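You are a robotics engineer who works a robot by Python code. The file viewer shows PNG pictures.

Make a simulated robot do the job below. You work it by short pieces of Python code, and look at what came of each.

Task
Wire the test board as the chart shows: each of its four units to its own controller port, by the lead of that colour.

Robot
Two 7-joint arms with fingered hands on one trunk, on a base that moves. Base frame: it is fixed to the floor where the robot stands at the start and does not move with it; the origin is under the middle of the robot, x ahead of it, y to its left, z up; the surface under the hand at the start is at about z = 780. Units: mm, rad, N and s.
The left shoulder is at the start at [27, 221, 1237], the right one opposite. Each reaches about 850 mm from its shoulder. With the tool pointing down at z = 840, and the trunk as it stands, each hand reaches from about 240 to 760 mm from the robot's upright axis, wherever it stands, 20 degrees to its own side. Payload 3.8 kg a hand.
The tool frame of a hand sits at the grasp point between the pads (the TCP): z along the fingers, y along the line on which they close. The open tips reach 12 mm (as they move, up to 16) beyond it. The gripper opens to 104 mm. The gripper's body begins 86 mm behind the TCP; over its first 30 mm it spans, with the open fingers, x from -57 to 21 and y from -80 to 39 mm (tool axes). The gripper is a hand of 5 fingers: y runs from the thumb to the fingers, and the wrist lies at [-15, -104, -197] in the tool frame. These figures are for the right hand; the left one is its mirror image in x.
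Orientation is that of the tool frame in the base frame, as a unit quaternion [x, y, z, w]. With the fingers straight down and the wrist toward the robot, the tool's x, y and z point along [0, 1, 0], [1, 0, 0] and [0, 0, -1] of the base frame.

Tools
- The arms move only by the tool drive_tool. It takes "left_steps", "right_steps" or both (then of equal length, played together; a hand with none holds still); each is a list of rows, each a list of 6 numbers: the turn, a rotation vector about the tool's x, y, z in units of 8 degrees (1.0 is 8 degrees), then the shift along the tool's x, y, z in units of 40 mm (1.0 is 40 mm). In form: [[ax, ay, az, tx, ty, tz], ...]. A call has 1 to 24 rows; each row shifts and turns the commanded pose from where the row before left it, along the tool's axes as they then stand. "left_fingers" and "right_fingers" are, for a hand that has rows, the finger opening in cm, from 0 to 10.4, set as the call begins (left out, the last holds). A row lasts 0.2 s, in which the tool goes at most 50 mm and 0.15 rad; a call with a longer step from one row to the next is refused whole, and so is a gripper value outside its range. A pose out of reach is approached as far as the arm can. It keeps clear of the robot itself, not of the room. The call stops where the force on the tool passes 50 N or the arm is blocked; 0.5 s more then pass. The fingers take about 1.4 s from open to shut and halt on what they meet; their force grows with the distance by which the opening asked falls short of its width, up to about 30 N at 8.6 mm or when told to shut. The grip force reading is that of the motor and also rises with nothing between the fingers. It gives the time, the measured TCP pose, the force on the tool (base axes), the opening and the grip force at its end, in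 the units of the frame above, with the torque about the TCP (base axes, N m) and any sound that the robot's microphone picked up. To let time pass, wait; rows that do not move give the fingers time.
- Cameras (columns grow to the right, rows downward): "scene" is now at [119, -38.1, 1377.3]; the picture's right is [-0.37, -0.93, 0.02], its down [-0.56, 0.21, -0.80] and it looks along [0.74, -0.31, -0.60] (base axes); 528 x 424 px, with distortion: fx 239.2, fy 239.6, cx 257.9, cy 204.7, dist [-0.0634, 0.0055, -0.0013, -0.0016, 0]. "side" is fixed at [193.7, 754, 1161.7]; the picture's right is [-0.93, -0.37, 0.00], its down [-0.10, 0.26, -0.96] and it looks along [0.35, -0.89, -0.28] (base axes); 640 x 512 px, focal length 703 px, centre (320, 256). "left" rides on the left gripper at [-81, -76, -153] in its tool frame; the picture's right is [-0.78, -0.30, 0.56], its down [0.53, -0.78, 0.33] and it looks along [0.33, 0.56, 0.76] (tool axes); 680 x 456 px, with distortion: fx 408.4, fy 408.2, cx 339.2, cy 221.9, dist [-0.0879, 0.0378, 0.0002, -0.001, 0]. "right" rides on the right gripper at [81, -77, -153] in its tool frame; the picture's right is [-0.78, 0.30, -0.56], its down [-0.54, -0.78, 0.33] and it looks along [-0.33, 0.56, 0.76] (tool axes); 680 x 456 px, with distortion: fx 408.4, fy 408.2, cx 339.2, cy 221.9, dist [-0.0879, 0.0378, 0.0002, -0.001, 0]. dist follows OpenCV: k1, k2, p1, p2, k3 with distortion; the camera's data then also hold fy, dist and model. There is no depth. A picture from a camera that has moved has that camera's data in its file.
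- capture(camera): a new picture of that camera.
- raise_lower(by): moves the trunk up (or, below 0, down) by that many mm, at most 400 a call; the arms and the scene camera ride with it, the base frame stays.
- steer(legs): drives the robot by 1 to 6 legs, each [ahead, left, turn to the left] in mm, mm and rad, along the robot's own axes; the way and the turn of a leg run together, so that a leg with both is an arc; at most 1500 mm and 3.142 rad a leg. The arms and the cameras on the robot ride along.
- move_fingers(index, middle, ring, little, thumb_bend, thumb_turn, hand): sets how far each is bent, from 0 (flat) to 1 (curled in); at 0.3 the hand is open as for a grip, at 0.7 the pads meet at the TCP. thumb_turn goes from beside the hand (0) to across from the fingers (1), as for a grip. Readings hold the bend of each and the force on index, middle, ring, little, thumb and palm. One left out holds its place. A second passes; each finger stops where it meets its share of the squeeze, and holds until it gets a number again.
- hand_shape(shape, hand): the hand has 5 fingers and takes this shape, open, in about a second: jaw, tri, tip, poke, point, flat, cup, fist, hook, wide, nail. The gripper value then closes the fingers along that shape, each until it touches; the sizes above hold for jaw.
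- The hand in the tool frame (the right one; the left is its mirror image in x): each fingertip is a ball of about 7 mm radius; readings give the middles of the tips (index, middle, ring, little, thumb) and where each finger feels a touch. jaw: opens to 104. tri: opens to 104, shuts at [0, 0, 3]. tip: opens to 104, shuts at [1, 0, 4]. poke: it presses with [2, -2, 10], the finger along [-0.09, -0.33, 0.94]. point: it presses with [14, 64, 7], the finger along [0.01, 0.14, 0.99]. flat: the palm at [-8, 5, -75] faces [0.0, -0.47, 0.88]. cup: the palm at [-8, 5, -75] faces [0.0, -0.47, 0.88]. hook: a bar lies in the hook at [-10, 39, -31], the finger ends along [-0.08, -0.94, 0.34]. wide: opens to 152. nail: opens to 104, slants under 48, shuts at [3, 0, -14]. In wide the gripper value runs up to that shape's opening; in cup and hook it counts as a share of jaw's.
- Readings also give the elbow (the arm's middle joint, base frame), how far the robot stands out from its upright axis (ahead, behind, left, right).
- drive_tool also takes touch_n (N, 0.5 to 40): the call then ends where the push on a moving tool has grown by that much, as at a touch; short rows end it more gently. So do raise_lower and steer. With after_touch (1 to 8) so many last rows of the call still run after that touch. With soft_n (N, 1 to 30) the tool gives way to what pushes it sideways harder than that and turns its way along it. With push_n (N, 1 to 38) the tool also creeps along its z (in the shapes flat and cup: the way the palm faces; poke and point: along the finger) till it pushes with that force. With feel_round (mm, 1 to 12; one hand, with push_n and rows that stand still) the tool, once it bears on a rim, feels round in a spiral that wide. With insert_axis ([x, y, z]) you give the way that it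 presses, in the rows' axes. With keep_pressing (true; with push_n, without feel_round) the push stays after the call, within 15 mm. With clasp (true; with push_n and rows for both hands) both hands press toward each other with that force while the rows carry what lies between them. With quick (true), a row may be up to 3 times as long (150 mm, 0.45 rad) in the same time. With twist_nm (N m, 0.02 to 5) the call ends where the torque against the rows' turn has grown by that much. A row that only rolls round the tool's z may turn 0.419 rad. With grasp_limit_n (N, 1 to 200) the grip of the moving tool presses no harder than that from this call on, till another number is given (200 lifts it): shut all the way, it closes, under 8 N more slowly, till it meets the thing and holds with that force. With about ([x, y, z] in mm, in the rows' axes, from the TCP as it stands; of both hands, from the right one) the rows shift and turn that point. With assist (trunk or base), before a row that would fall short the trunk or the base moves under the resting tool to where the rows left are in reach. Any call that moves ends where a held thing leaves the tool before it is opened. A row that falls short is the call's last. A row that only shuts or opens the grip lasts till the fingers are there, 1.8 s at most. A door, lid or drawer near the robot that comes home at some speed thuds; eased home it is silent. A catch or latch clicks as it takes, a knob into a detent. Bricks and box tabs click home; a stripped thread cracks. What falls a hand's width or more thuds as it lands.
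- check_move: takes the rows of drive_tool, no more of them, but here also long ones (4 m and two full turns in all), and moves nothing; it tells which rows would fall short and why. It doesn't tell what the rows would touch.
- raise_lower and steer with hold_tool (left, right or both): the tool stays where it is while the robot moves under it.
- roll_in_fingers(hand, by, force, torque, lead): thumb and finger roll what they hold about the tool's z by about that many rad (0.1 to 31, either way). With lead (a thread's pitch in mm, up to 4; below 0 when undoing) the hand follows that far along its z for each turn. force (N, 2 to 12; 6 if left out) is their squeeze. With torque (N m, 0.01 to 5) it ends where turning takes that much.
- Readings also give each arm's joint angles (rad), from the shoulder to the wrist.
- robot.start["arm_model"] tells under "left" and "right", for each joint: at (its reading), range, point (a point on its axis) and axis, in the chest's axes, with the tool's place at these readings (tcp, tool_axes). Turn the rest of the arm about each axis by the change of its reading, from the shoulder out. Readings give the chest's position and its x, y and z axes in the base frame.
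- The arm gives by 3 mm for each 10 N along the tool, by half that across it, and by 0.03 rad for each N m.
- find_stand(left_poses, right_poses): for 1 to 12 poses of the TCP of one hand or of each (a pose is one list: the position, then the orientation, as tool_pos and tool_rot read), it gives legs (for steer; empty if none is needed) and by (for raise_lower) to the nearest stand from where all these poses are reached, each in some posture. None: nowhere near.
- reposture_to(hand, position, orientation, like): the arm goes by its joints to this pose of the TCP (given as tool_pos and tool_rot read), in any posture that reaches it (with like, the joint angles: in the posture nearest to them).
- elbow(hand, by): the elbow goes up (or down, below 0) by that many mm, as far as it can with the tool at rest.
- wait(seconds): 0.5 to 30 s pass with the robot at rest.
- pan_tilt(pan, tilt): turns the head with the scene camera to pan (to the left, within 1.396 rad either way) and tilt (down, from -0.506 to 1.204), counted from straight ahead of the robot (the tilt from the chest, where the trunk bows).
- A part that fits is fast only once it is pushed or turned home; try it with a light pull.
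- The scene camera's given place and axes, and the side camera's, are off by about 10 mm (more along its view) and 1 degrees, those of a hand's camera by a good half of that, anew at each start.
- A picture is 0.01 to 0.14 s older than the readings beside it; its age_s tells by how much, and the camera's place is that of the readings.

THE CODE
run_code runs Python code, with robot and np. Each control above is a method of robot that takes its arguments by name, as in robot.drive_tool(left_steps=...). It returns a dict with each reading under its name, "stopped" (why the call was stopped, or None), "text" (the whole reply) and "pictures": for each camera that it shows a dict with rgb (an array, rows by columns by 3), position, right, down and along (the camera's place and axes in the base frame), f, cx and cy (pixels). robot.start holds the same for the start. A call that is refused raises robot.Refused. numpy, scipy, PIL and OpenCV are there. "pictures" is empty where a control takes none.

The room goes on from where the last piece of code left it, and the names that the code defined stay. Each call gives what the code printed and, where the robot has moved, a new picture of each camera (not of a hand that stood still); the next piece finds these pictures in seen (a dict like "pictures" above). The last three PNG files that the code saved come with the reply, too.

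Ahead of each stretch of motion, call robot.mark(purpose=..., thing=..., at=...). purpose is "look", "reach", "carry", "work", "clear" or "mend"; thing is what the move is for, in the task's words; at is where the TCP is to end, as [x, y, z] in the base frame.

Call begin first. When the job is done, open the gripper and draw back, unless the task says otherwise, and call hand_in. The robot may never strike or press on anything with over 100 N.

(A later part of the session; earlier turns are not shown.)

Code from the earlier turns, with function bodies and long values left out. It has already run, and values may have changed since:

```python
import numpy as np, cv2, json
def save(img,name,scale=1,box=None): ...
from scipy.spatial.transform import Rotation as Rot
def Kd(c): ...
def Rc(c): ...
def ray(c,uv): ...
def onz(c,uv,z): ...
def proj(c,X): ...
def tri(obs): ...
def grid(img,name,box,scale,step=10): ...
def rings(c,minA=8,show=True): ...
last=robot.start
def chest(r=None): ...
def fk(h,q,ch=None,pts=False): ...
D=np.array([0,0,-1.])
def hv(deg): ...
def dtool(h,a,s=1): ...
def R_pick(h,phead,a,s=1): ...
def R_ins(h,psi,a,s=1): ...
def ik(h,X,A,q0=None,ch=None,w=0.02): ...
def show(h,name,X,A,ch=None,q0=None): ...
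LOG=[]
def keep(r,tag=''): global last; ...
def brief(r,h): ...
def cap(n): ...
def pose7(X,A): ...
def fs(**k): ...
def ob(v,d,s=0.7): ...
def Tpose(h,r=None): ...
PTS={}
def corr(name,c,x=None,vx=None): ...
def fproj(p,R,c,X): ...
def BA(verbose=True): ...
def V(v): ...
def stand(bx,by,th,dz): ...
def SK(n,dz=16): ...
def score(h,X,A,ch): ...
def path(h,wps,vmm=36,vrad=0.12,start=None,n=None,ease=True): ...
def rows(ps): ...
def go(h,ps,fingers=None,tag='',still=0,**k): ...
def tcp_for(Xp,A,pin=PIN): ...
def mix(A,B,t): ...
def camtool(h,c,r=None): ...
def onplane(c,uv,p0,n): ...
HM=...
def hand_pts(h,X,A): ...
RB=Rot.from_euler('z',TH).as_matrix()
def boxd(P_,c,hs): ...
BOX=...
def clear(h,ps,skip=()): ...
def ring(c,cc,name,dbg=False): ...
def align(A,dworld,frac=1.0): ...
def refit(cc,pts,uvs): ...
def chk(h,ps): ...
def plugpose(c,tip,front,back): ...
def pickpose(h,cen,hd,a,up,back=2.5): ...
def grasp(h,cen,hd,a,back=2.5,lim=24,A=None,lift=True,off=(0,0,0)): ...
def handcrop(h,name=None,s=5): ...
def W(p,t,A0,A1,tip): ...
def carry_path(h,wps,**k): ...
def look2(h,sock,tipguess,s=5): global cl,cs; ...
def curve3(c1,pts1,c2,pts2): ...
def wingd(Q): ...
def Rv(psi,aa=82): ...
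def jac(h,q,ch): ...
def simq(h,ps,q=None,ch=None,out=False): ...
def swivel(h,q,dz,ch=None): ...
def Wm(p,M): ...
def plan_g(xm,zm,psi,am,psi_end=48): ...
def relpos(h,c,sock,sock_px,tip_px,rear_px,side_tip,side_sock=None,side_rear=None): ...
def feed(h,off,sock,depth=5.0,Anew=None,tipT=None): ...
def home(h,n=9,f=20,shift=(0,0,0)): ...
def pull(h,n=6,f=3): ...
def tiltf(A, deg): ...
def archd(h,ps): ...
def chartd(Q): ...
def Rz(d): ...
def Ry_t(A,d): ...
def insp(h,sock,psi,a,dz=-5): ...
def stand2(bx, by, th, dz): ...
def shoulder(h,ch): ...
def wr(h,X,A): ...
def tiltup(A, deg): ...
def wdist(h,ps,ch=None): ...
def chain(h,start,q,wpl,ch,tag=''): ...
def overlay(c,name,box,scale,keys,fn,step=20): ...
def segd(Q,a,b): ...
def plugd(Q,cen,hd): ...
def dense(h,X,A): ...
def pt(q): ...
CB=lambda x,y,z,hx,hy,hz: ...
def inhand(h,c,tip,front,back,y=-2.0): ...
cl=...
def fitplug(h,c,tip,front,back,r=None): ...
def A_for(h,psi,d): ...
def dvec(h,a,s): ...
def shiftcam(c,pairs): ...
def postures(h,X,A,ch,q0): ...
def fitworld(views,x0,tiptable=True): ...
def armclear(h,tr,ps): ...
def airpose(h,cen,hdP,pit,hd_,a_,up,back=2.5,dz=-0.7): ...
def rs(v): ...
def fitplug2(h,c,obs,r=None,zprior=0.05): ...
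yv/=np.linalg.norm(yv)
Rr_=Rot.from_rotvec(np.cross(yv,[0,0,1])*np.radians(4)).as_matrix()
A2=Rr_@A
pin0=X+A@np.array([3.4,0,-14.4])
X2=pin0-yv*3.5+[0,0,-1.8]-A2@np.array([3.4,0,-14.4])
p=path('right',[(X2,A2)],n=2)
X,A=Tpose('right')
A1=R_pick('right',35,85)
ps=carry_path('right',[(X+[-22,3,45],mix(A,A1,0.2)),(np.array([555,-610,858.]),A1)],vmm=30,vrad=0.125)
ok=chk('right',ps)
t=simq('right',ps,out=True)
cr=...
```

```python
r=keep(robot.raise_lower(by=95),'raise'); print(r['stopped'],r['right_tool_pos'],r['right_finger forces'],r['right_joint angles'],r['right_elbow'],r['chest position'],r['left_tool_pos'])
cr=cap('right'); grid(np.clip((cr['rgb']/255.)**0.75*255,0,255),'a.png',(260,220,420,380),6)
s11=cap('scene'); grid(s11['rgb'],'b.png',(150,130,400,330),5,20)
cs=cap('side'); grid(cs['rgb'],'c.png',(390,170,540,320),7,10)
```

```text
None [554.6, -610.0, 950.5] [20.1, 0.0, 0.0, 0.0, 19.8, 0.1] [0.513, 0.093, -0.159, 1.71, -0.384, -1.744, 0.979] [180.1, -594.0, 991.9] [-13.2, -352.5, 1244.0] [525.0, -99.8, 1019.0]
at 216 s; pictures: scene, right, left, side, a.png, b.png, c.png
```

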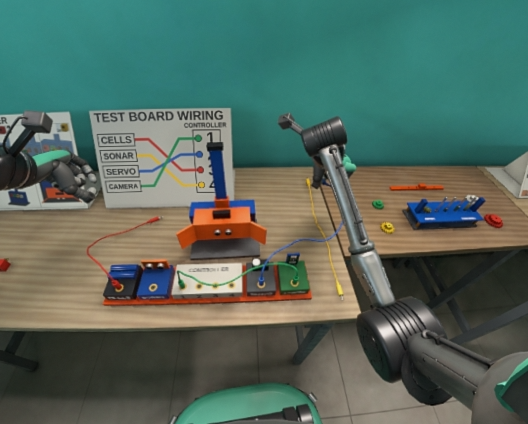

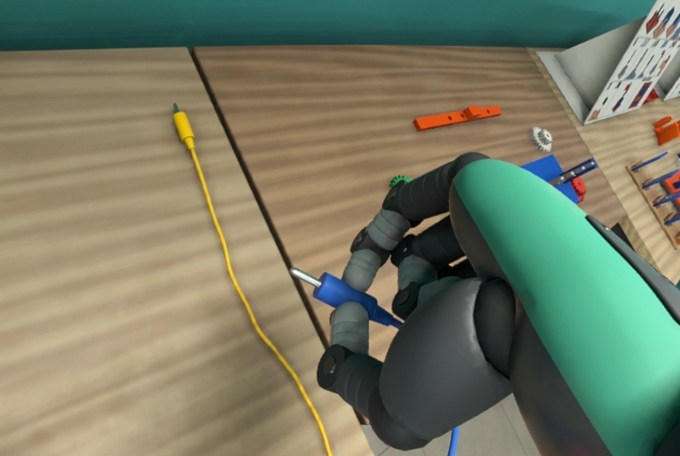

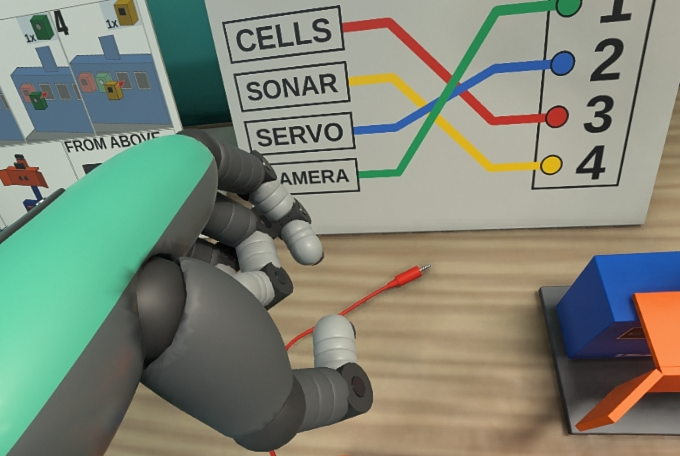

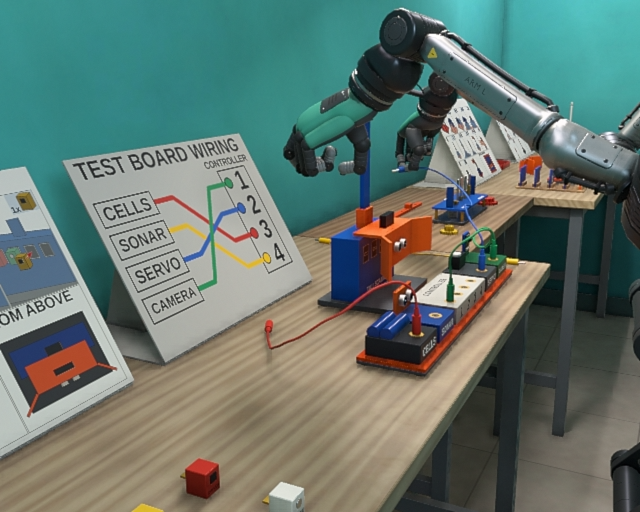

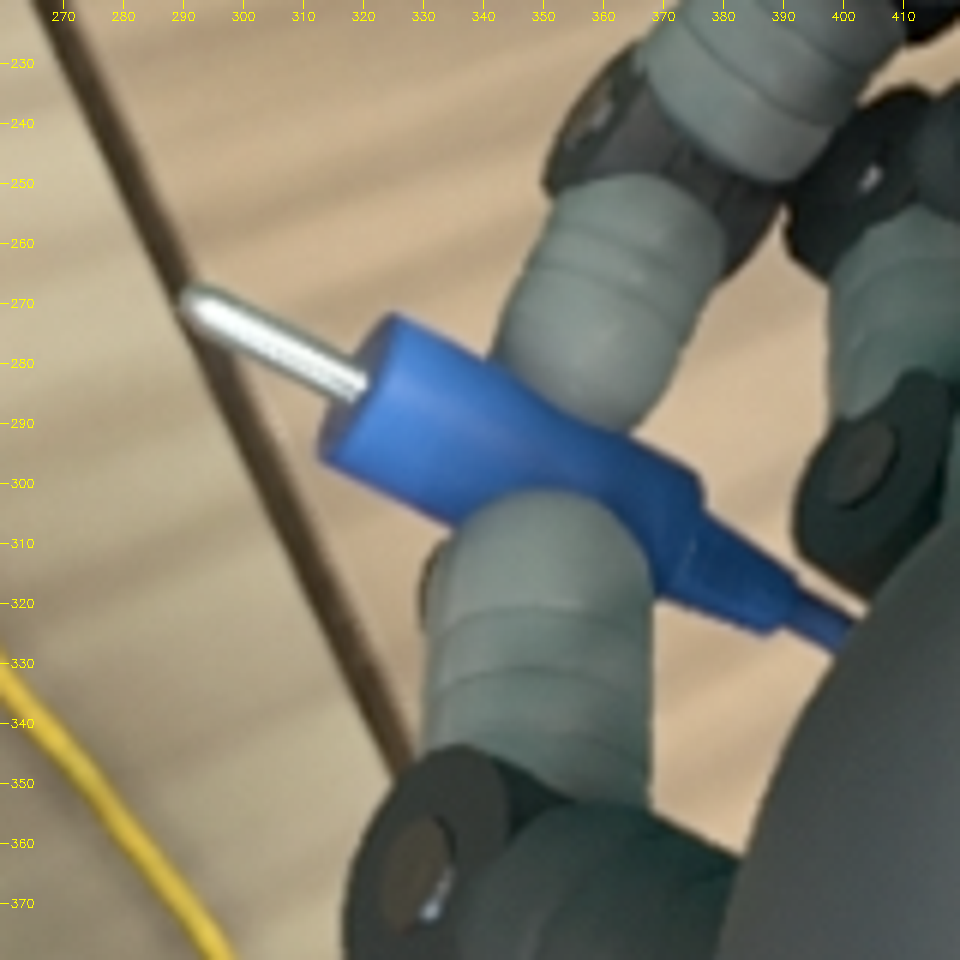

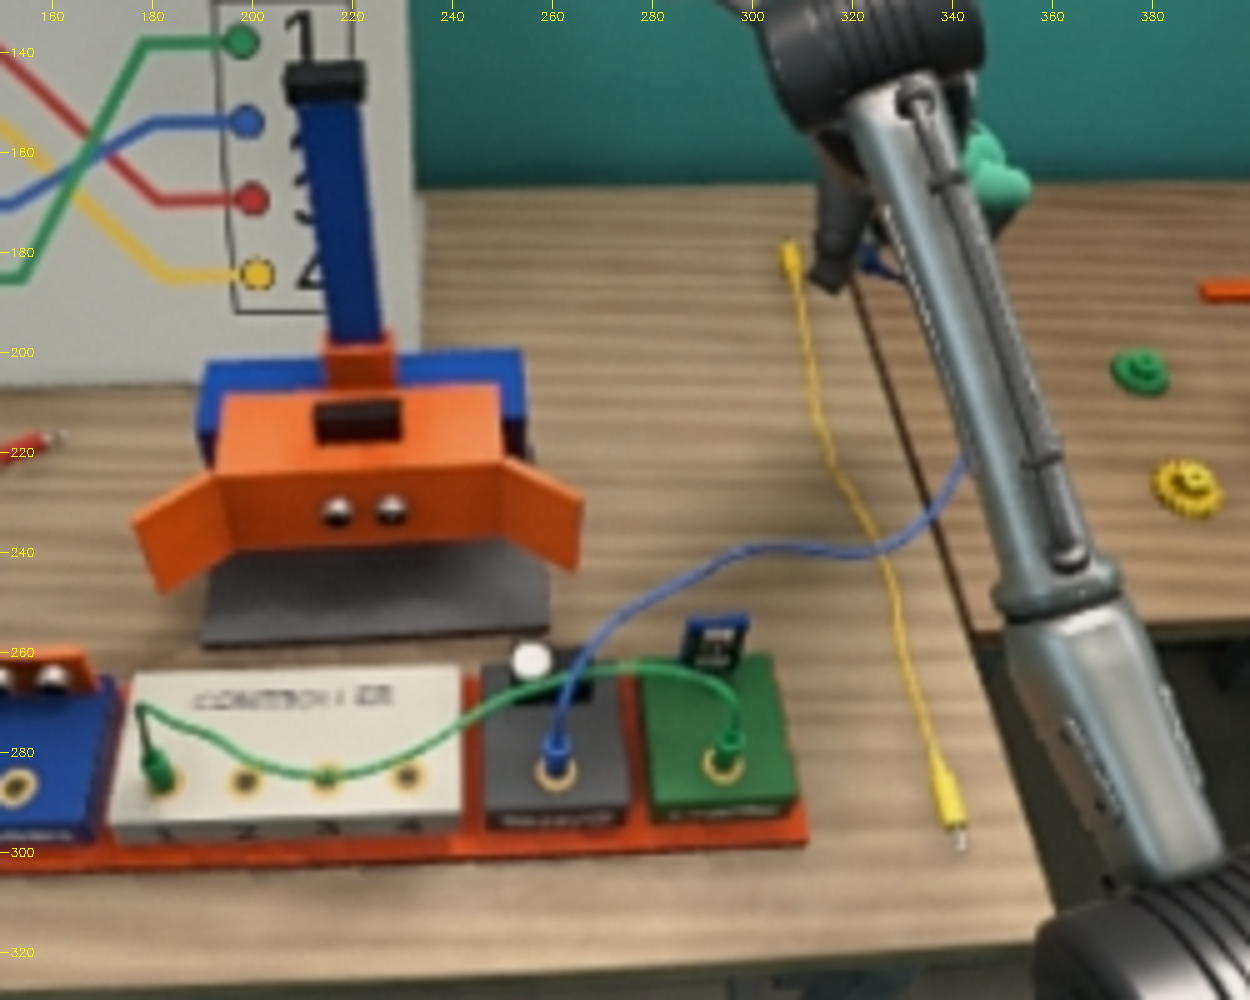

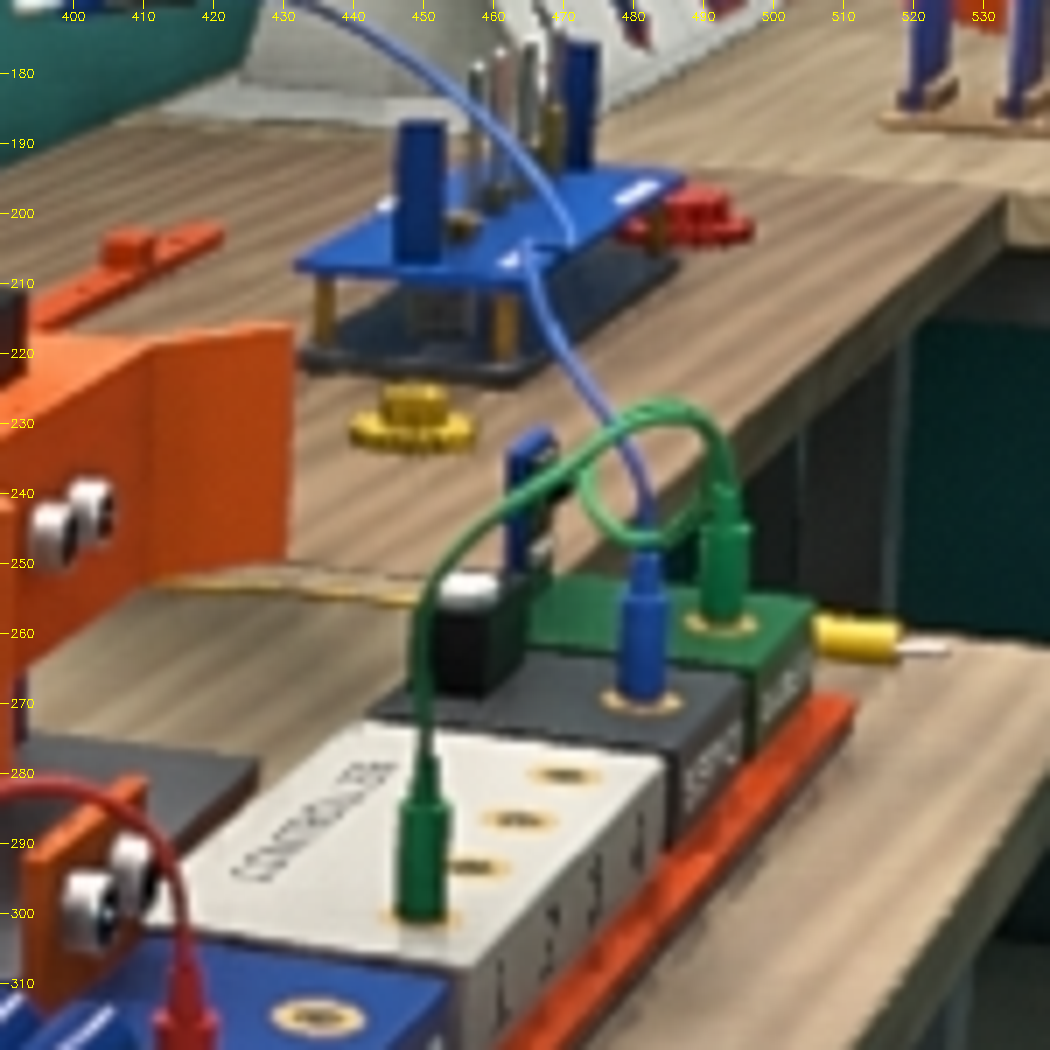

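```python
tB,dB=fitplug2('right',cr,[(0,(289.5,268.5)),(14.1,(319.5,284.5)),(39.5,(372,310)),(50.1,(390,320.5))],zprior=0.3)
HMC=list(HM); HMC[0]=((-4,8,-13.5),7); HMC[1]=((-4,25,-18),8); HMC[2]=((-6,43,-34),9); HMC[4]=((-3,-12,-15),8); HMC[5]=((-2,-35,-21),9.5)
def closed(f,*a,**k):
    global HM
    old=HM; HM=HMC
    try: return f(*a,**k)
    finally: HM=old
X,A=Tpose('right')
def cyl(Q,sock,top=38): return segd(Q,PTS[sock]+[0,0,3],PTS[sock]+[0,0,top])-6
for a_ in (83,76):
  for psi in (85,95,105,115):
    A2=A_for('right',psi,dvec('right',a_,0)); Xs=tcp_for(PTS['p2']+[0,0,-14.1],A2,tB)
    Qc,rc=closed(dense,'right',Xs,A2); Qo,ro=dense('right',Xs,A2)
    print(a_,psi,'P1 closed %.1f open %.1f'%((cyl(Qc,'p1')-rc).min(),(cyl(Qo,'p1')-ro).min()),'table %.0f'%(boxd(Qc,*BOX['table'])-rc).min(),'blS %.0f'%(cyl(Qc,'servo')-rc).min(),'wrist',wr('right',Xs,A2).round(0),'cam',Qc[18].round(0))
def reach(h,ps):
    rw=rows(ps); r=robot.check_move(**{h+'_steps':rw}); return r['text'].split('\n')[0]
for psi,a_ in ((100,83),(110,83),(100,70)):
    A2=A_for('right',psi,dvec('right',a_,0)); Xs=tcp_for(PTS['p2']+[0,0,14],A2,tB)
    pre=[(X,A),(np.array([480,-500,960.]),R_pick('right',90,95)),(np.array([430,-380,950.]),mix(R_pick('right',90,95),A2,0.55)),(Xs,A2)]
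    ps=pre+[(Xs+[-10*i,0,0],A2) for i in range(1,9)]
    print(psi,a_,wr('right',Xs,A2).round(0),reach('right',ps))
```

```text
tip [ 36.2  -2.3 -14. ] a 84.8 skew -2.1 axis at pinch [ 0.2  0.2 -2.6] from tip 32.4 res [-0.   0.2  0.4 -0.2 -1.2  0.4  0.7 -0.1  0.4 -1.4]
83 85 P1 closed -7.0 open -9.6 table 43 blS 90 wrist [ 202. -370.  878.] cam [ 226. -350.  775.]
83 95 P1 closed -1.8 open -4.6 table 28 blS 84 wrist [ 220. -401.  878.] cam [ 240. -377.  775.]
83 105 P1 closed 1.7 open 1.0 table 8 blS 64 wrist [ 242. -428.  878.] cam [ 259. -401.  775.]
83 115 P1 closed 6.0 open 5.8 table -16 blS 40 wrist [ 270. -450.  878.] cam [ 281. -421.  775.]
76 85 P1 closed -9.3 open -9.9 table 48 blS 89 wrist [ 212. -371.  899.] cam [ 224. -350.  794.]
76 95 P1 closed -5.1 open -8.2 table 32 blS 83 wrist [ 230. -400.  899.] cam [ 238. -377.  794.]
76 105 P1 closed -1.5 open -2.7 table 13 blS 61 wrist [ 252. -425.  899.] cam [ 256. -401.  794.]
76 115 P1 closed 2.2 open 1.9 table -8 blS 38 wrist [ 279. -446.  899.] cam [ 278. -422.  794.]
100 83 [ 230. -415.  906.] every row is in reach
110 83 [ 256. -440.  906.] every row is in reach
100 70 [ 251. -411.  944.] every row is in reach
at 216 s; pictures: scene, side
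```

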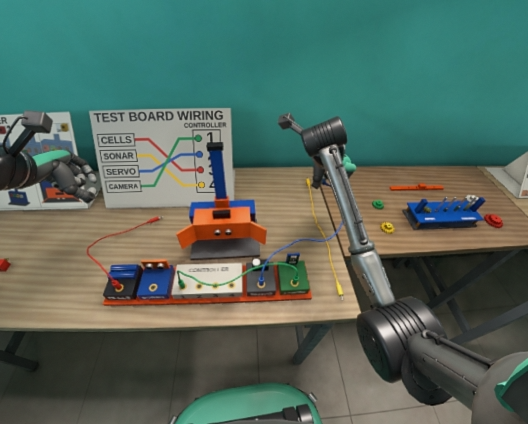

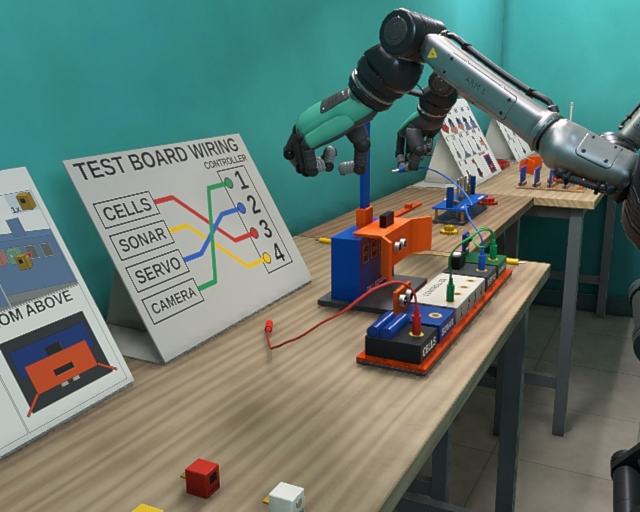

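```python
tB=np.array([33.5,-1.7,-10.5]); 
tc=PTS['tabC']; BOX['table']=(np.array([tc[0],tc[1],760])+RB@np.array([255,590,0]),np.array([255,590,21.]))
A2=A_for('right',107,dvec('right',82,-1)); Xh=tcp_for(PTS['p2']+[0,0,12],A2,tB)
W1=R_pick('right',100,100)
wps=[(np.array([490,-545,965.]),W1),(np.array([410,-440,962.]),mix(W1,A2,0.68)),(np.array([345,-352,922.]),mix(W1,A2,0.96)),(Xh+[-58,-20,10],A2),(Xh+[-25,-8,2],A2),(Xh,A2)]
ps=path('right',wps,vmm=34,vrad=0.125)
print(len(ps)-1); chk('right',ps); t=simq('right',ps,out=True); print(wdist('right',ps)); closed(clear,'right',ps); print(closed(archd,'right',ps)); armclear('right',t,ps)
print([x[1].round(0).tolist() for x in t[::3]]); print([p[0].round(0).tolist() for p in ps[::2]])
```

```text
30
30 rows: every row is in reach
end q [0.05, 0.48, -0.9, 1.83, -0.65, 0.04, -0.54] elbow [  44. -687.  972.] max err 0 max j2 0.82 min margin 0.11
(281, 452)
{'table': (18, 30, 18), 'grP1': (4, 30, 1)}
[196, 191, 183, 175, 168, 161, 154, 148, 143, 137, 132, 124, 116, 109, 102, 96, 89, 83, 77, 73, 69, 67, 65, 58, 42, 30, 17, 20, 26, 8, 6]
arm {}
[[176.0, -600.0, 991.0], [156.0, -622.0, 983.0], [142.0, -645.0, 982.0], [132.0, -666.0, 984.0], [82.0, -698.0, 982.0], [39.0, -734.0, 997.0], [10.0, -763.0, 1019.0], [-7.0, -776.0, 1032.0], [-20.0, -761.0, 1021.0], [-1.0, -701.0, 979.0]]
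[[555.0, -610.0, 950.0], [544.0, -601.0, 954.0], [531.0, -588.0, 958.0], [517.0, -574.0, 962.0], [503.0, -560.0, 964.0], [489.0, -544.0, 965.0], [476.0, -528.0, 965.0], [463.0, -512.0, 965.0], [450.0, -494.0, 964.0], [435.0, -474.0, 963.0], [418.0, -451.0, 963.0], [394.0, -423.0, 958.0], [359.0, -383.0, 940.0], [344.0, -336.0, 909.0], [353.0, -292.0, 868.0], [400.0, -279.0, 863.0]]
at 216 s; pictures: scene, side
```

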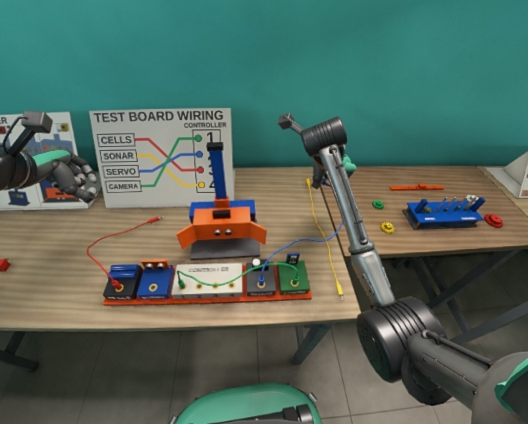

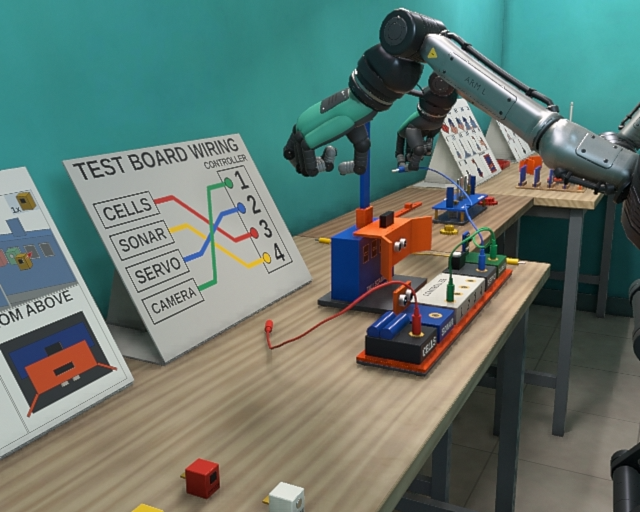

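```python
ps=path('right',[wps[0],wps[1],(np.array([362,-388,942.]),mix(W1,A2,0.93))],vmm=36,vrad=0.135)
ok=chk('right',ps); t=simq('right',ps,out=True); print(wdist('right',ps))
if ok and len(ps)<=25:
    r=go('right',ps,None,'carry blueF'); print(r['right_finger forces'],r['right_joint angles'],r['right_elbow'])
    cr=cap('right'); grid(np.clip((cr['rgb']/255.)**0.7*255,0,255),'a.png',(260,220,420,380),6)
    s11=cap('scene'); grid(s11['rgb'],'b.png',(150,160,350,340),6,20)
    cs=cap('side'); grid(cs['rgb'],'c.png',(400,130,580,310),6,10)
```

```text
24 rows: every row is in reach
end q [-0.24, 0.85, -0.63, 2.3, -0.52, -0.07, -0.43] elbow [ -11. -782. 1039.] max err 0 max j2 0.85 min margin 0.11
(281, 452)
carry blueF t 220.7 stopped: None | pos [ 362.8 -386.9  943. ] err [0.8 1.1 1. ] rot err deg 0.27 F [-0.4, 0.1, 0.4] w 4.9 grip 22.1
["right joints allow a turn about the tool's z of: [1.222, -2.269]", 'stops so far: 3']
[20.0, 0.0, 0.1, 0.1, 19.8, 0.0] [-0.213, 0.874, -0.656, 2.313, -0.621, -0.096, -0.309] [-4.8, -787.7, 1041.4]
at 221 s; pictures: scene, right, side, a.png, b.png, c.png
```

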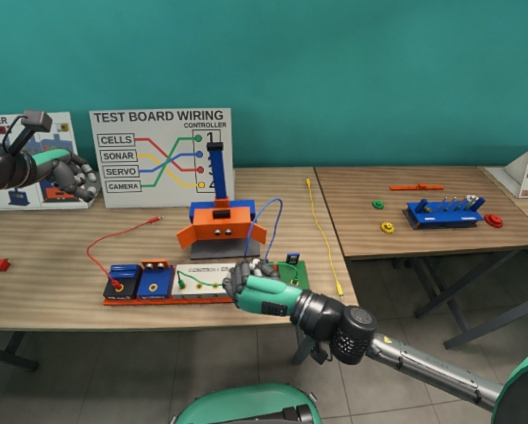

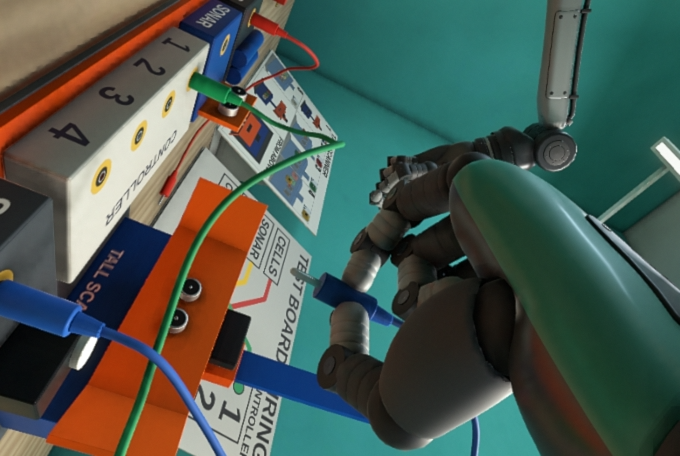

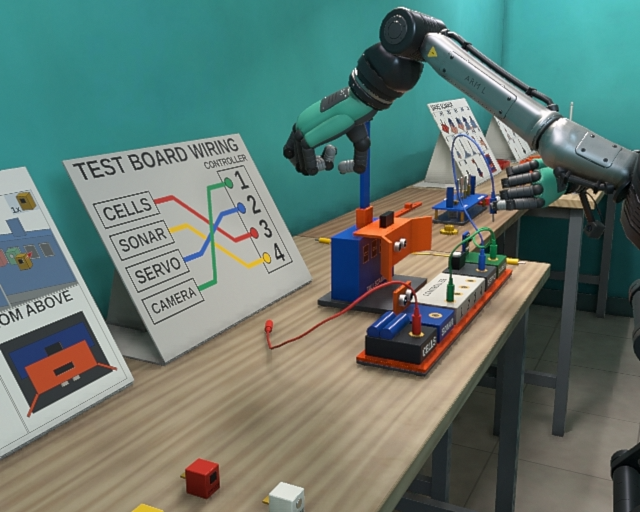

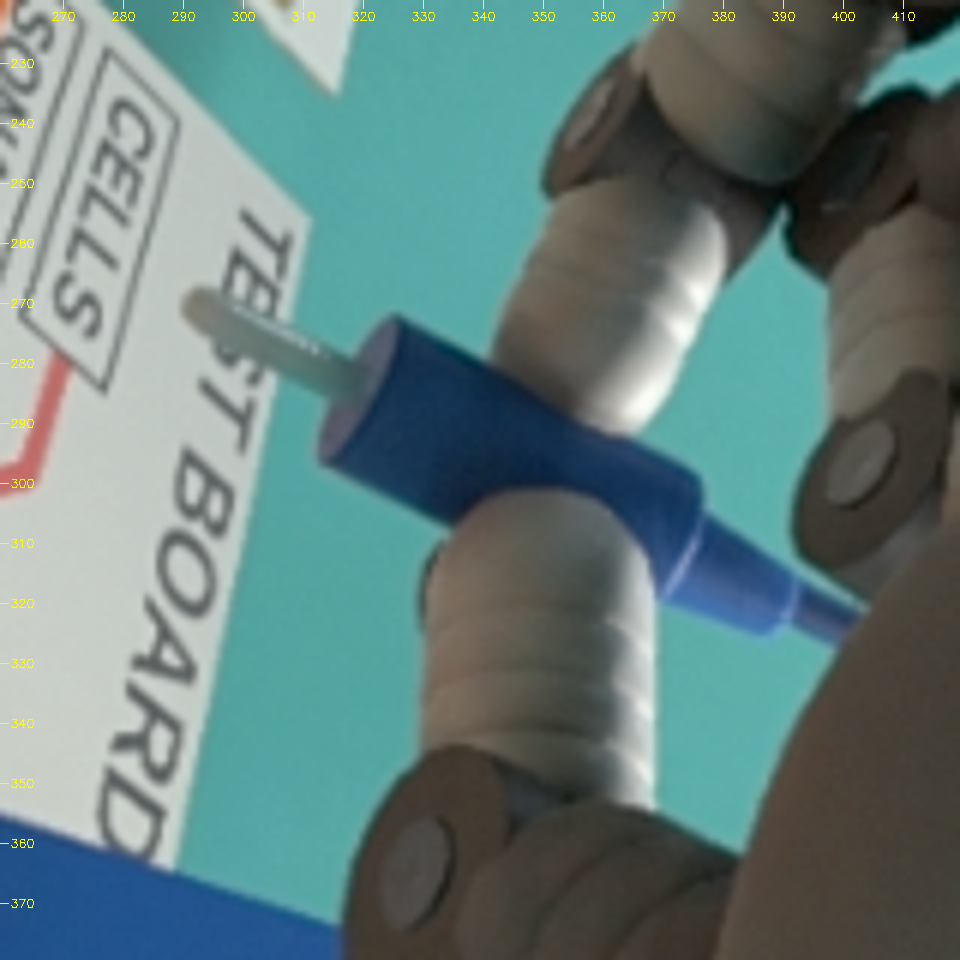

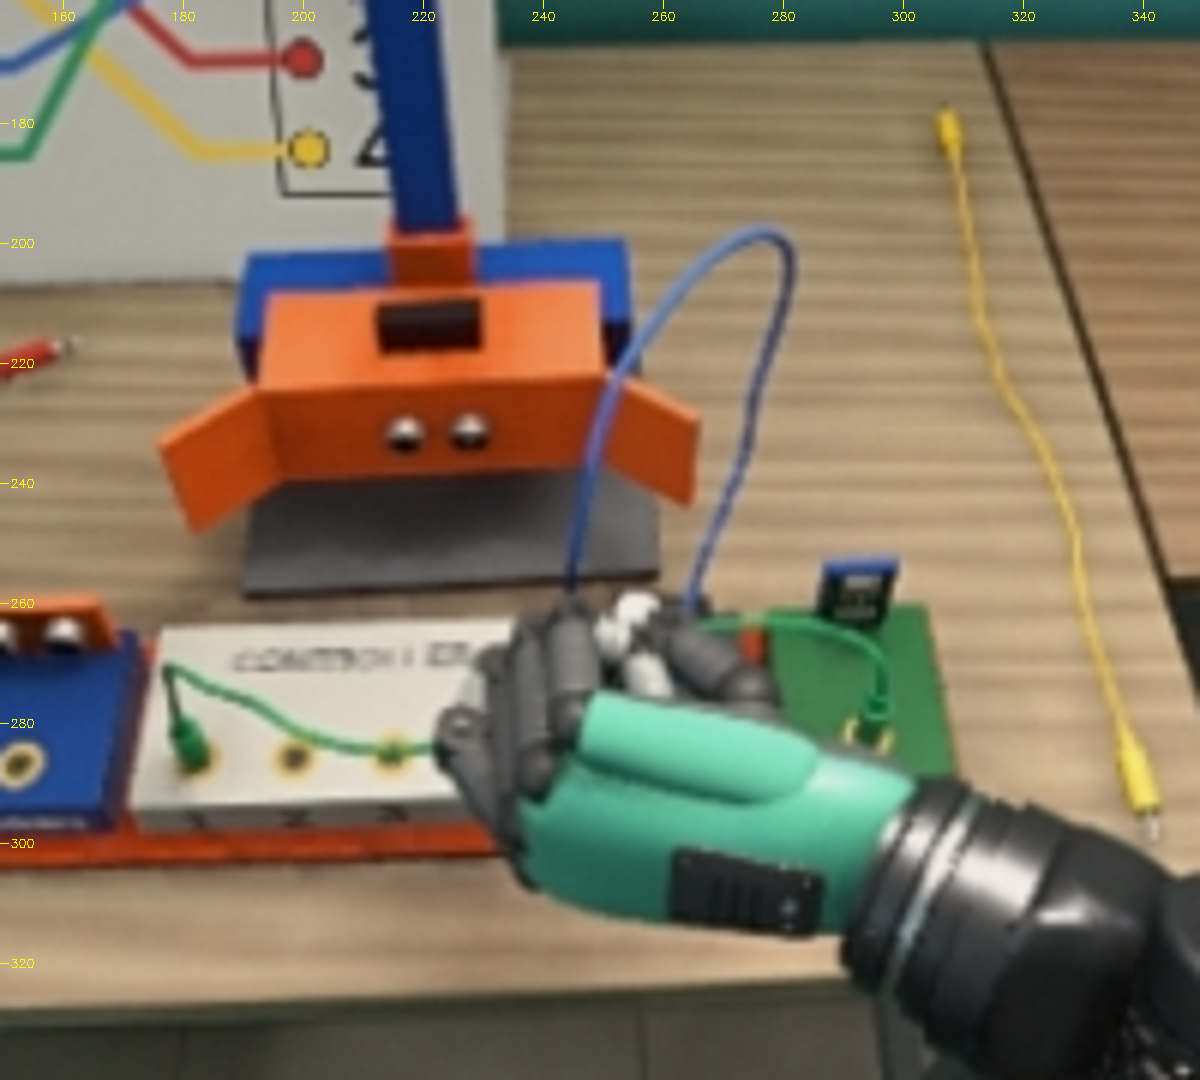

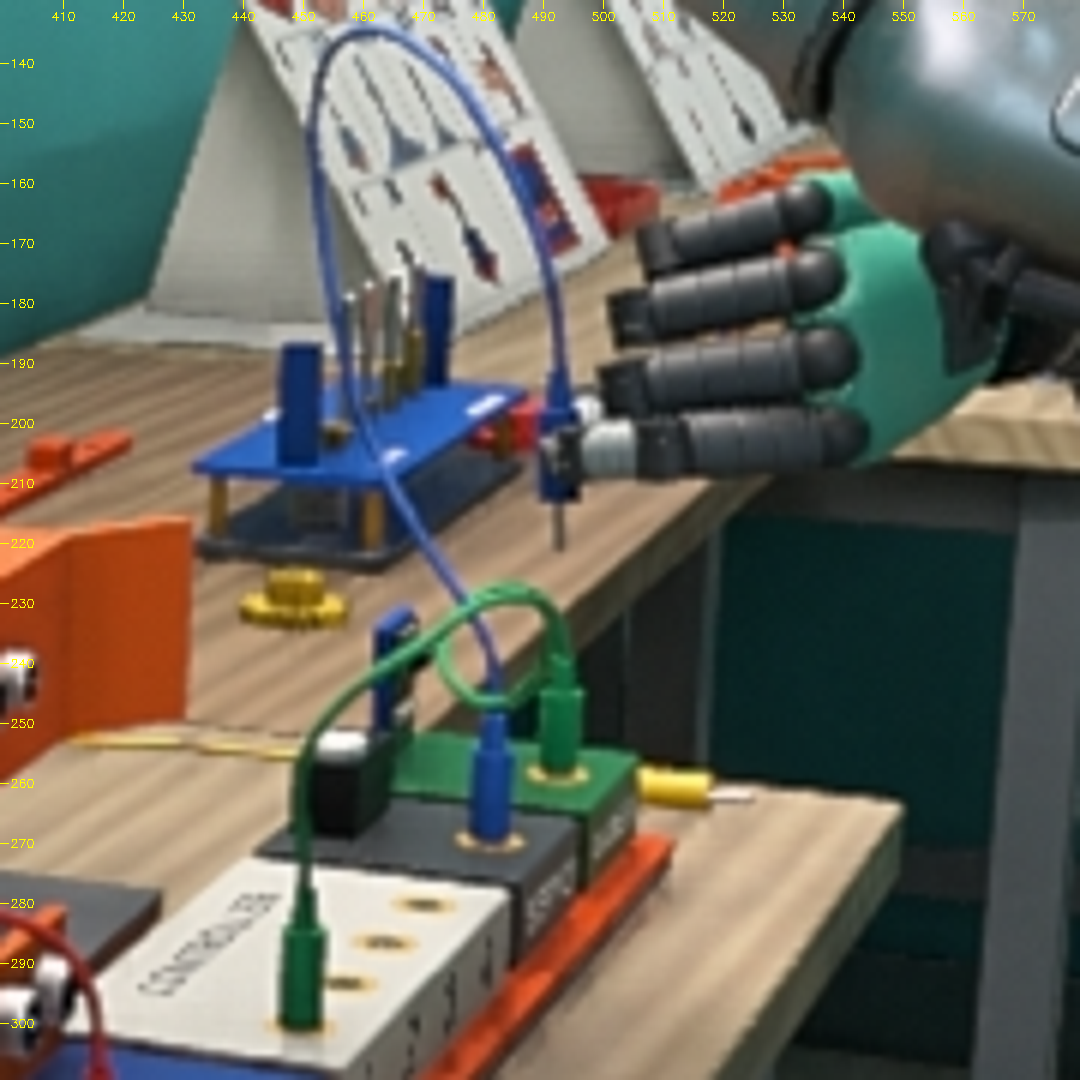

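```python
X,A=Tpose('right'); c=corr('right',cr); Sd=V('sd0')
d,sh=shiftcam(c,[(PTS['p4'],(101,177)),(PTS['p3'],(139,136)),(PTS['p2'],(169,103.5))])
t_,e=tri([(d,(289.5,268.5)),(Sd,(492.6,221))]); b_,e2=tri([(d,(372,310)),(Sd,(492.6,197.5))])
tT=A.T@(t_-X-sh); bT=A.T@(b_-X-sh); print('tip',tT,e,'back',bT,e2,'len',np.linalg.norm(tT-bT)); dd=(tT-bT)/np.linalg.norm(tT-bT); print('a',np.degrees(np.arctan2(dd[0],dd[2])),'skew',np.degrees(np.arcsin(dd[1])))
```

```text
shift [-0.1 -0.8 -2.6] res [-0.4 -0.3  0.1 -0.3  0.3  0.6]
tip [28.1  0.7 -5. ] [1.7, 1.7] back [-11.1   1.4 -11.2] [0.5, 0.5] len 39.72717972775949
a 80.96211003595035 skew -1.0922572391740137
at 221 s; pictures: none, as the robot has not moved
```

```python
tB=np.array([30.5,-0.5,-6.5])
A2=A_for('right',107,dvec('right',81,-1)); Xh=tcp_for(PTS['p2']+[0,-2,13],A2,tB)
ps=path('right',[(np.array([338,-345,915.]),A2),(Xh+[-58,-20,10],A2),(Xh+[-25,-8,2],A2),(Xh,A2)],vmm=22,vrad=0.1)
ok=chk('right',ps); t=simq('right',ps,out=True); closed(clear,'right',ps); print(closed(archd,'right',ps)); closed(clear,'right',[(Xh+[0,2,-27],A2)])
if ok:
    robot.mark(purpose='carry',thing='blue lead to port 2',at=Xh.round(0).tolist())
    r=go('right',ps,None,'carry blueF'); print(r['right_finger forces'],r['right_joint angles'])
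    X,A=Tpose('right'); look2('right','p2',X+A@tB)
    s11=cap('scene'); grid(s11['rgb'],'c.png',(160,230,280,330),9,10)
```

```text
10 rows: every row is in reach
end q [0.05, 0.5, -0.91, 1.85, -0.75, 0.02, -0.42] elbow [  44. -693.  975.] max err 0 max j2 0.85 min margin 0.22
{'table': (22, 10, 18), 'grP1': (9, 10, 1)}
[45, 39, 33, 26, 20, 20, 27, 28, 14, 9, 8]
{'table': (18, 0, 18), 'board': (5, 0, 6), 'grP1': (7, 0, 1)}
carry blueF t 223.1 stopped: None | pos [ 393.7 -283.5  863.8] err [-2.5 -0.6  2.3] rot err deg 0.41 F [-0.4, -0.3, -0.7] w 4.9 grip 22.0
["right joints allow a turn about the tool's z of: [0.873, -3.142]", 'stops so far: 3']
[20.0, 0.0, 0.0, 0.0, 20.0, 0.0] [0.061, 0.511, -0.918, 1.859, -0.726, 0.01, -0.422]
hand px: tip guess [297.3 270.9] socket [262.8 253.4] | side px: tip [459.2 283.8] socket [456.8 293.6]
at 223 s; pictures: scene, right, side, a.png, b.png, c.png
```

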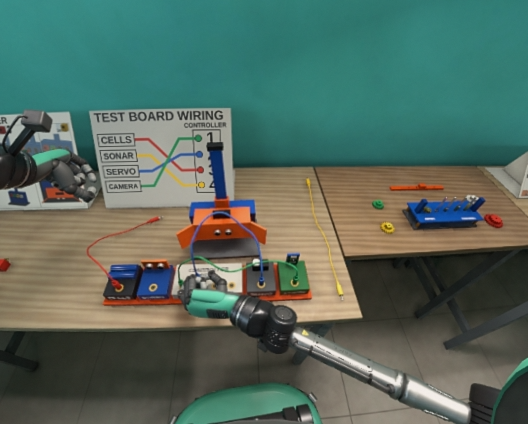

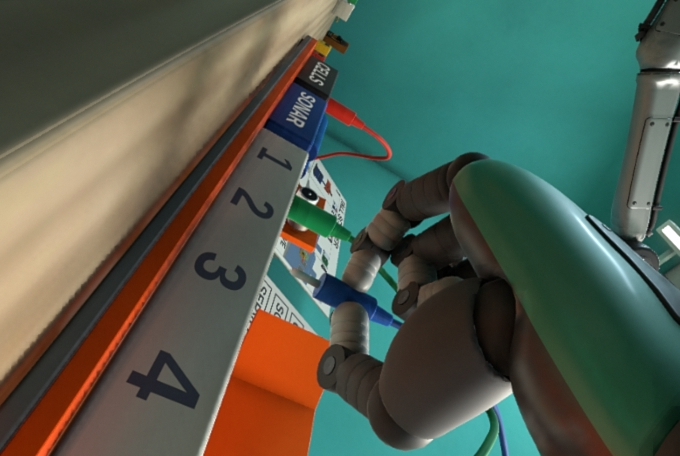

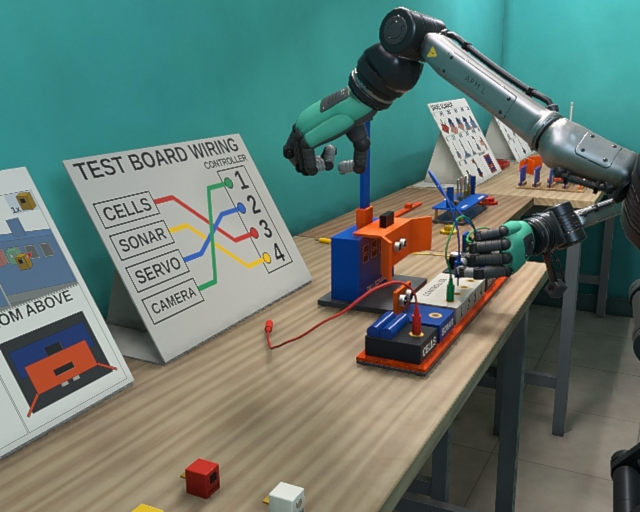

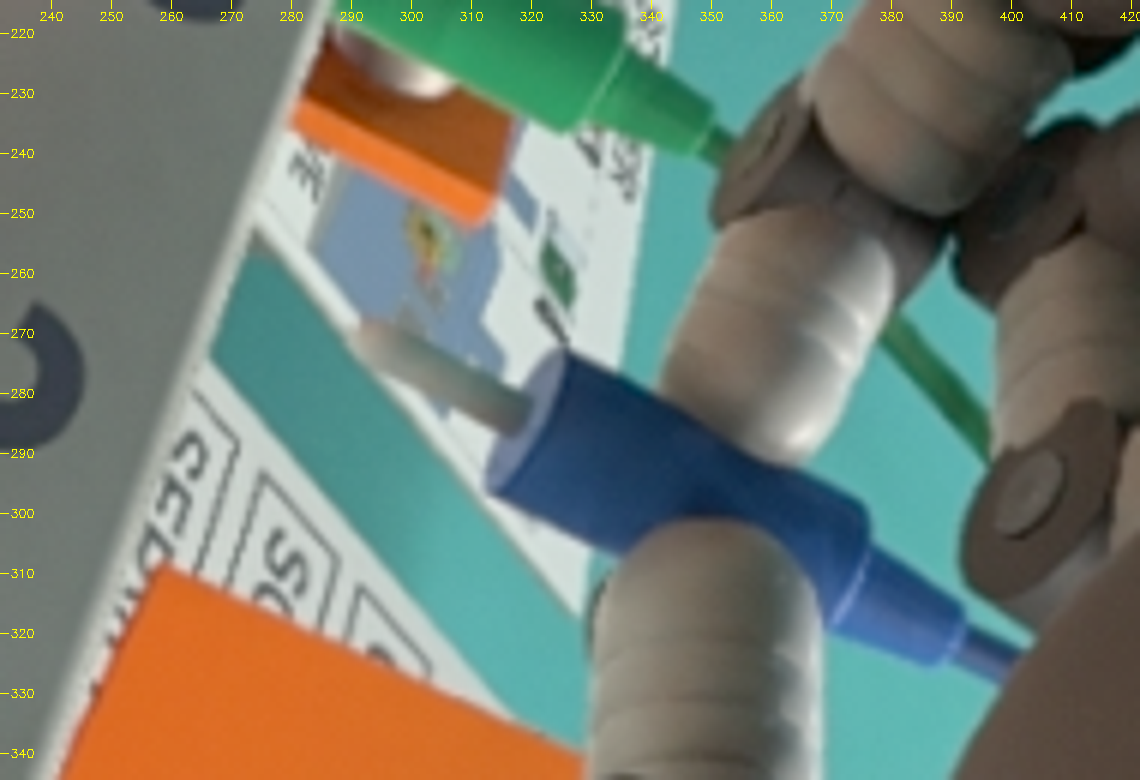

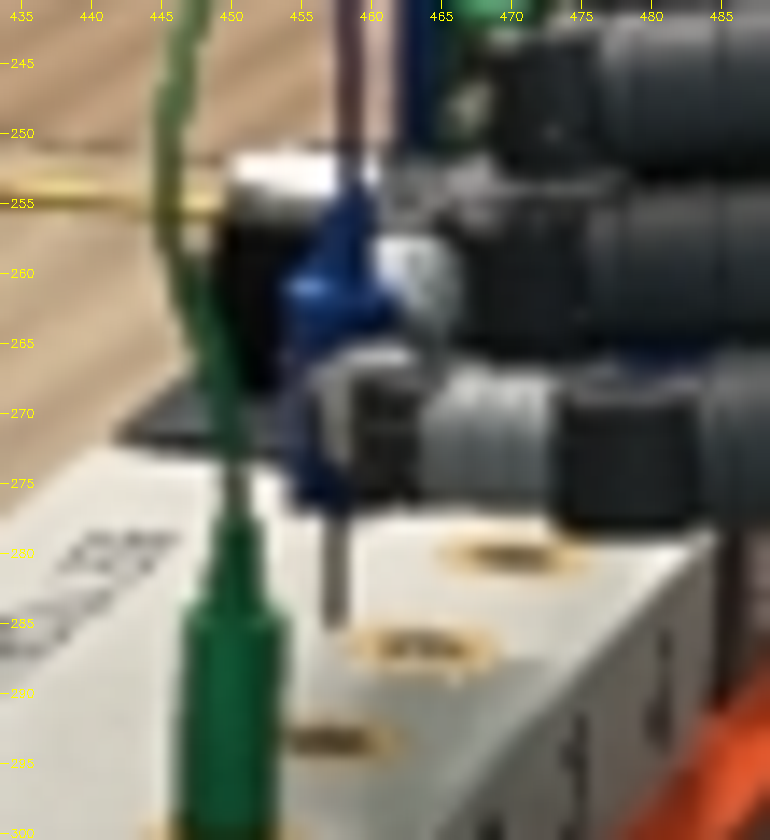

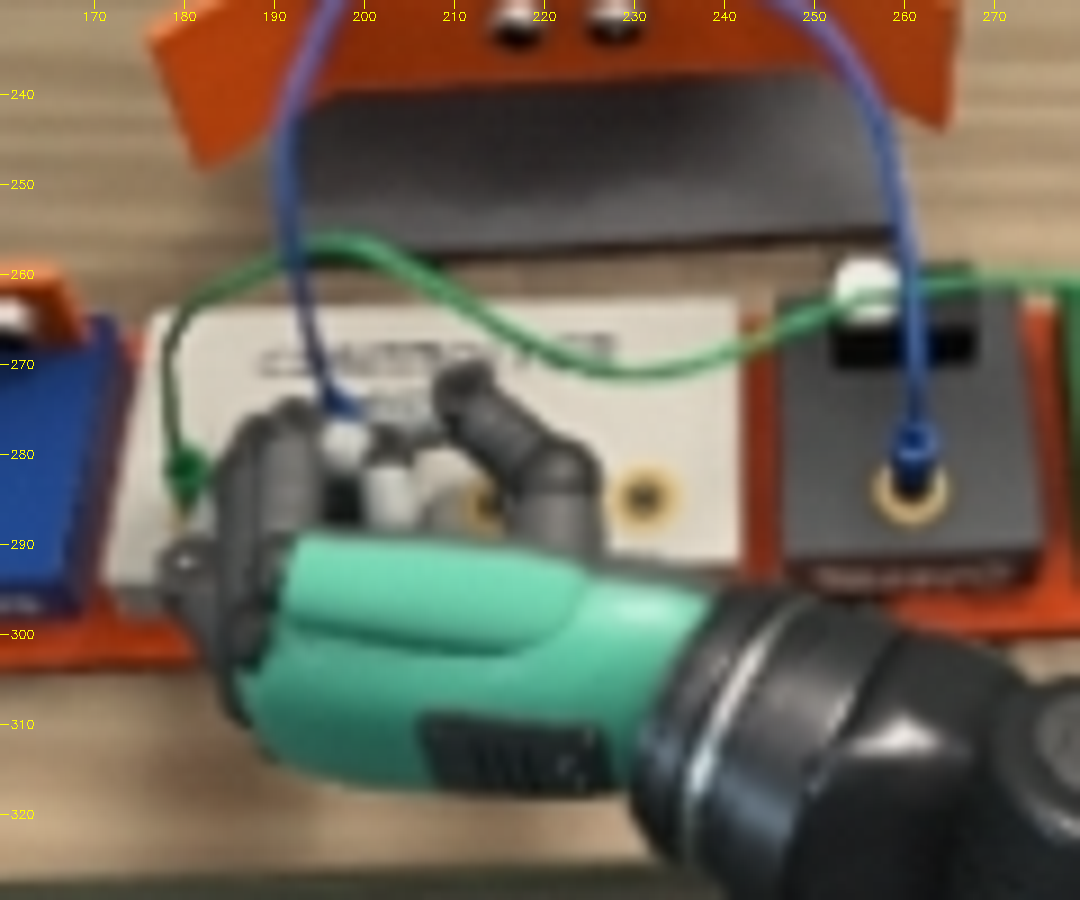

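```python
grid(np.clip((cl['rgb']/255.)**0.7*255,0,255),'a.png',(275,140,375,250),10)
c=corr('right',cl); Sd=V('sd0')
print(proj(c,PTS['p1']+[0,0,25.6]),proj(c,PTS['p1']+[0,0,36.2]),proj(c,PTS['ctlFL']),'side',proj(Sd,PTS['p1']+[0,0,25.6]),proj(Sd,PTS['p1']),proj(Sd,PTS['p3']))
```

```text
[[327.9 228. ]] [[346.  237.7]] [[305.2 153.9]] side [[450.1 284.4]] [[449.4 300.7]] [[463.6 286.9]]
at 223 s; pictures: a.png
```

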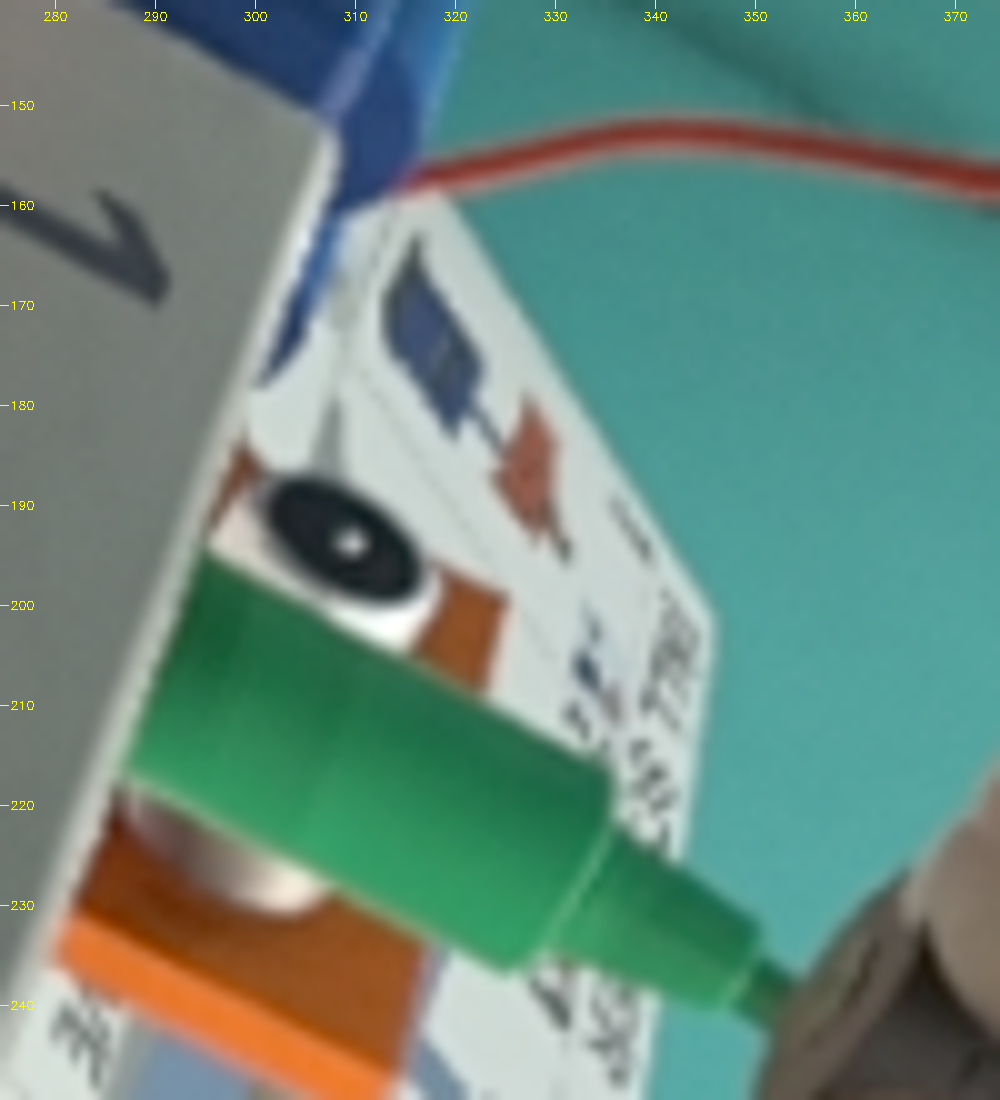

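```python
d,sh=shiftcam(c,[(PTS['p1']+[0,0,25.6],(330.6,226.6)),(PTS['p1']+[0,0,36.2],(348.2,236.2)),(PTS['ctlFL'],(308.3,153))])
ds=proj(Sd,PTS['p2'])[0]-np.array([456.7,293.4])
t_,e=tri([(d,(289.8,269.3)),(Sd,np.array([457.4,285.5])+ds)]); b_,e2=tri([(d,(371.5,310)),(Sd,np.array([457.9,261.6])+ds)])
X,A=Tpose('right'); print('tip off',t_-PTS['p2'],e,'rear',b_-PTS['p2'],e2,'axis',((t_-b_)/np.linalg.norm(t_-b_)).round(3).tolist(),'in tool',A.T@(t_-X-sh))
```

```text
shift [ 0.4 -1.5 -1.1] res [-0.1  0.   0.4  0.1 -0.4 -0.1]
tip off [ 0.  -3.1 11.8] [0.1, 0.1] rear [ 0.6 -2.8 51.3] [0.8, 0.8] axis [-0.014, -0.008, -1.0] in tool [32.6 -0.3 -3.6]
at 223 s; pictures: none, as the robot has not moved
```

```python
off=t_-PTS['p2']; tB=np.array([32.6,-0.3,-3.6])
robot.mark(purpose='work',thing='blue lead into port 2',at=(X+[-off[0],-off[1],-off[2]-14]).round(0).tolist())
r,dz=feed('right',off,'p2')
X,A=Tpose('right'); look2('right','p2',X+A@tB)
```

```text
feed t 224.4 stopped: None | pos [ 395.1 -280.8  846.6] err [ 1.4 -0.4 -0.4] rot err deg 0.20 F [-0.1, 0.7, 2.7] w 4.6 grip 21.7
["right joints allow a turn about the tool's z of: [0.873, -3.142]", 'stops so far: 3']
tip depth 5.4 [20.5, 0.0, 0.0, 0.1, 20.0, 0.1]
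hand px: tip guess [283.9 271.8] socket [293.8 276.9] | side px: tip [455.8 296.4] socket [456.8 293.6]
at 225 s; pictures: scene, right, side, a.png, b.png
```

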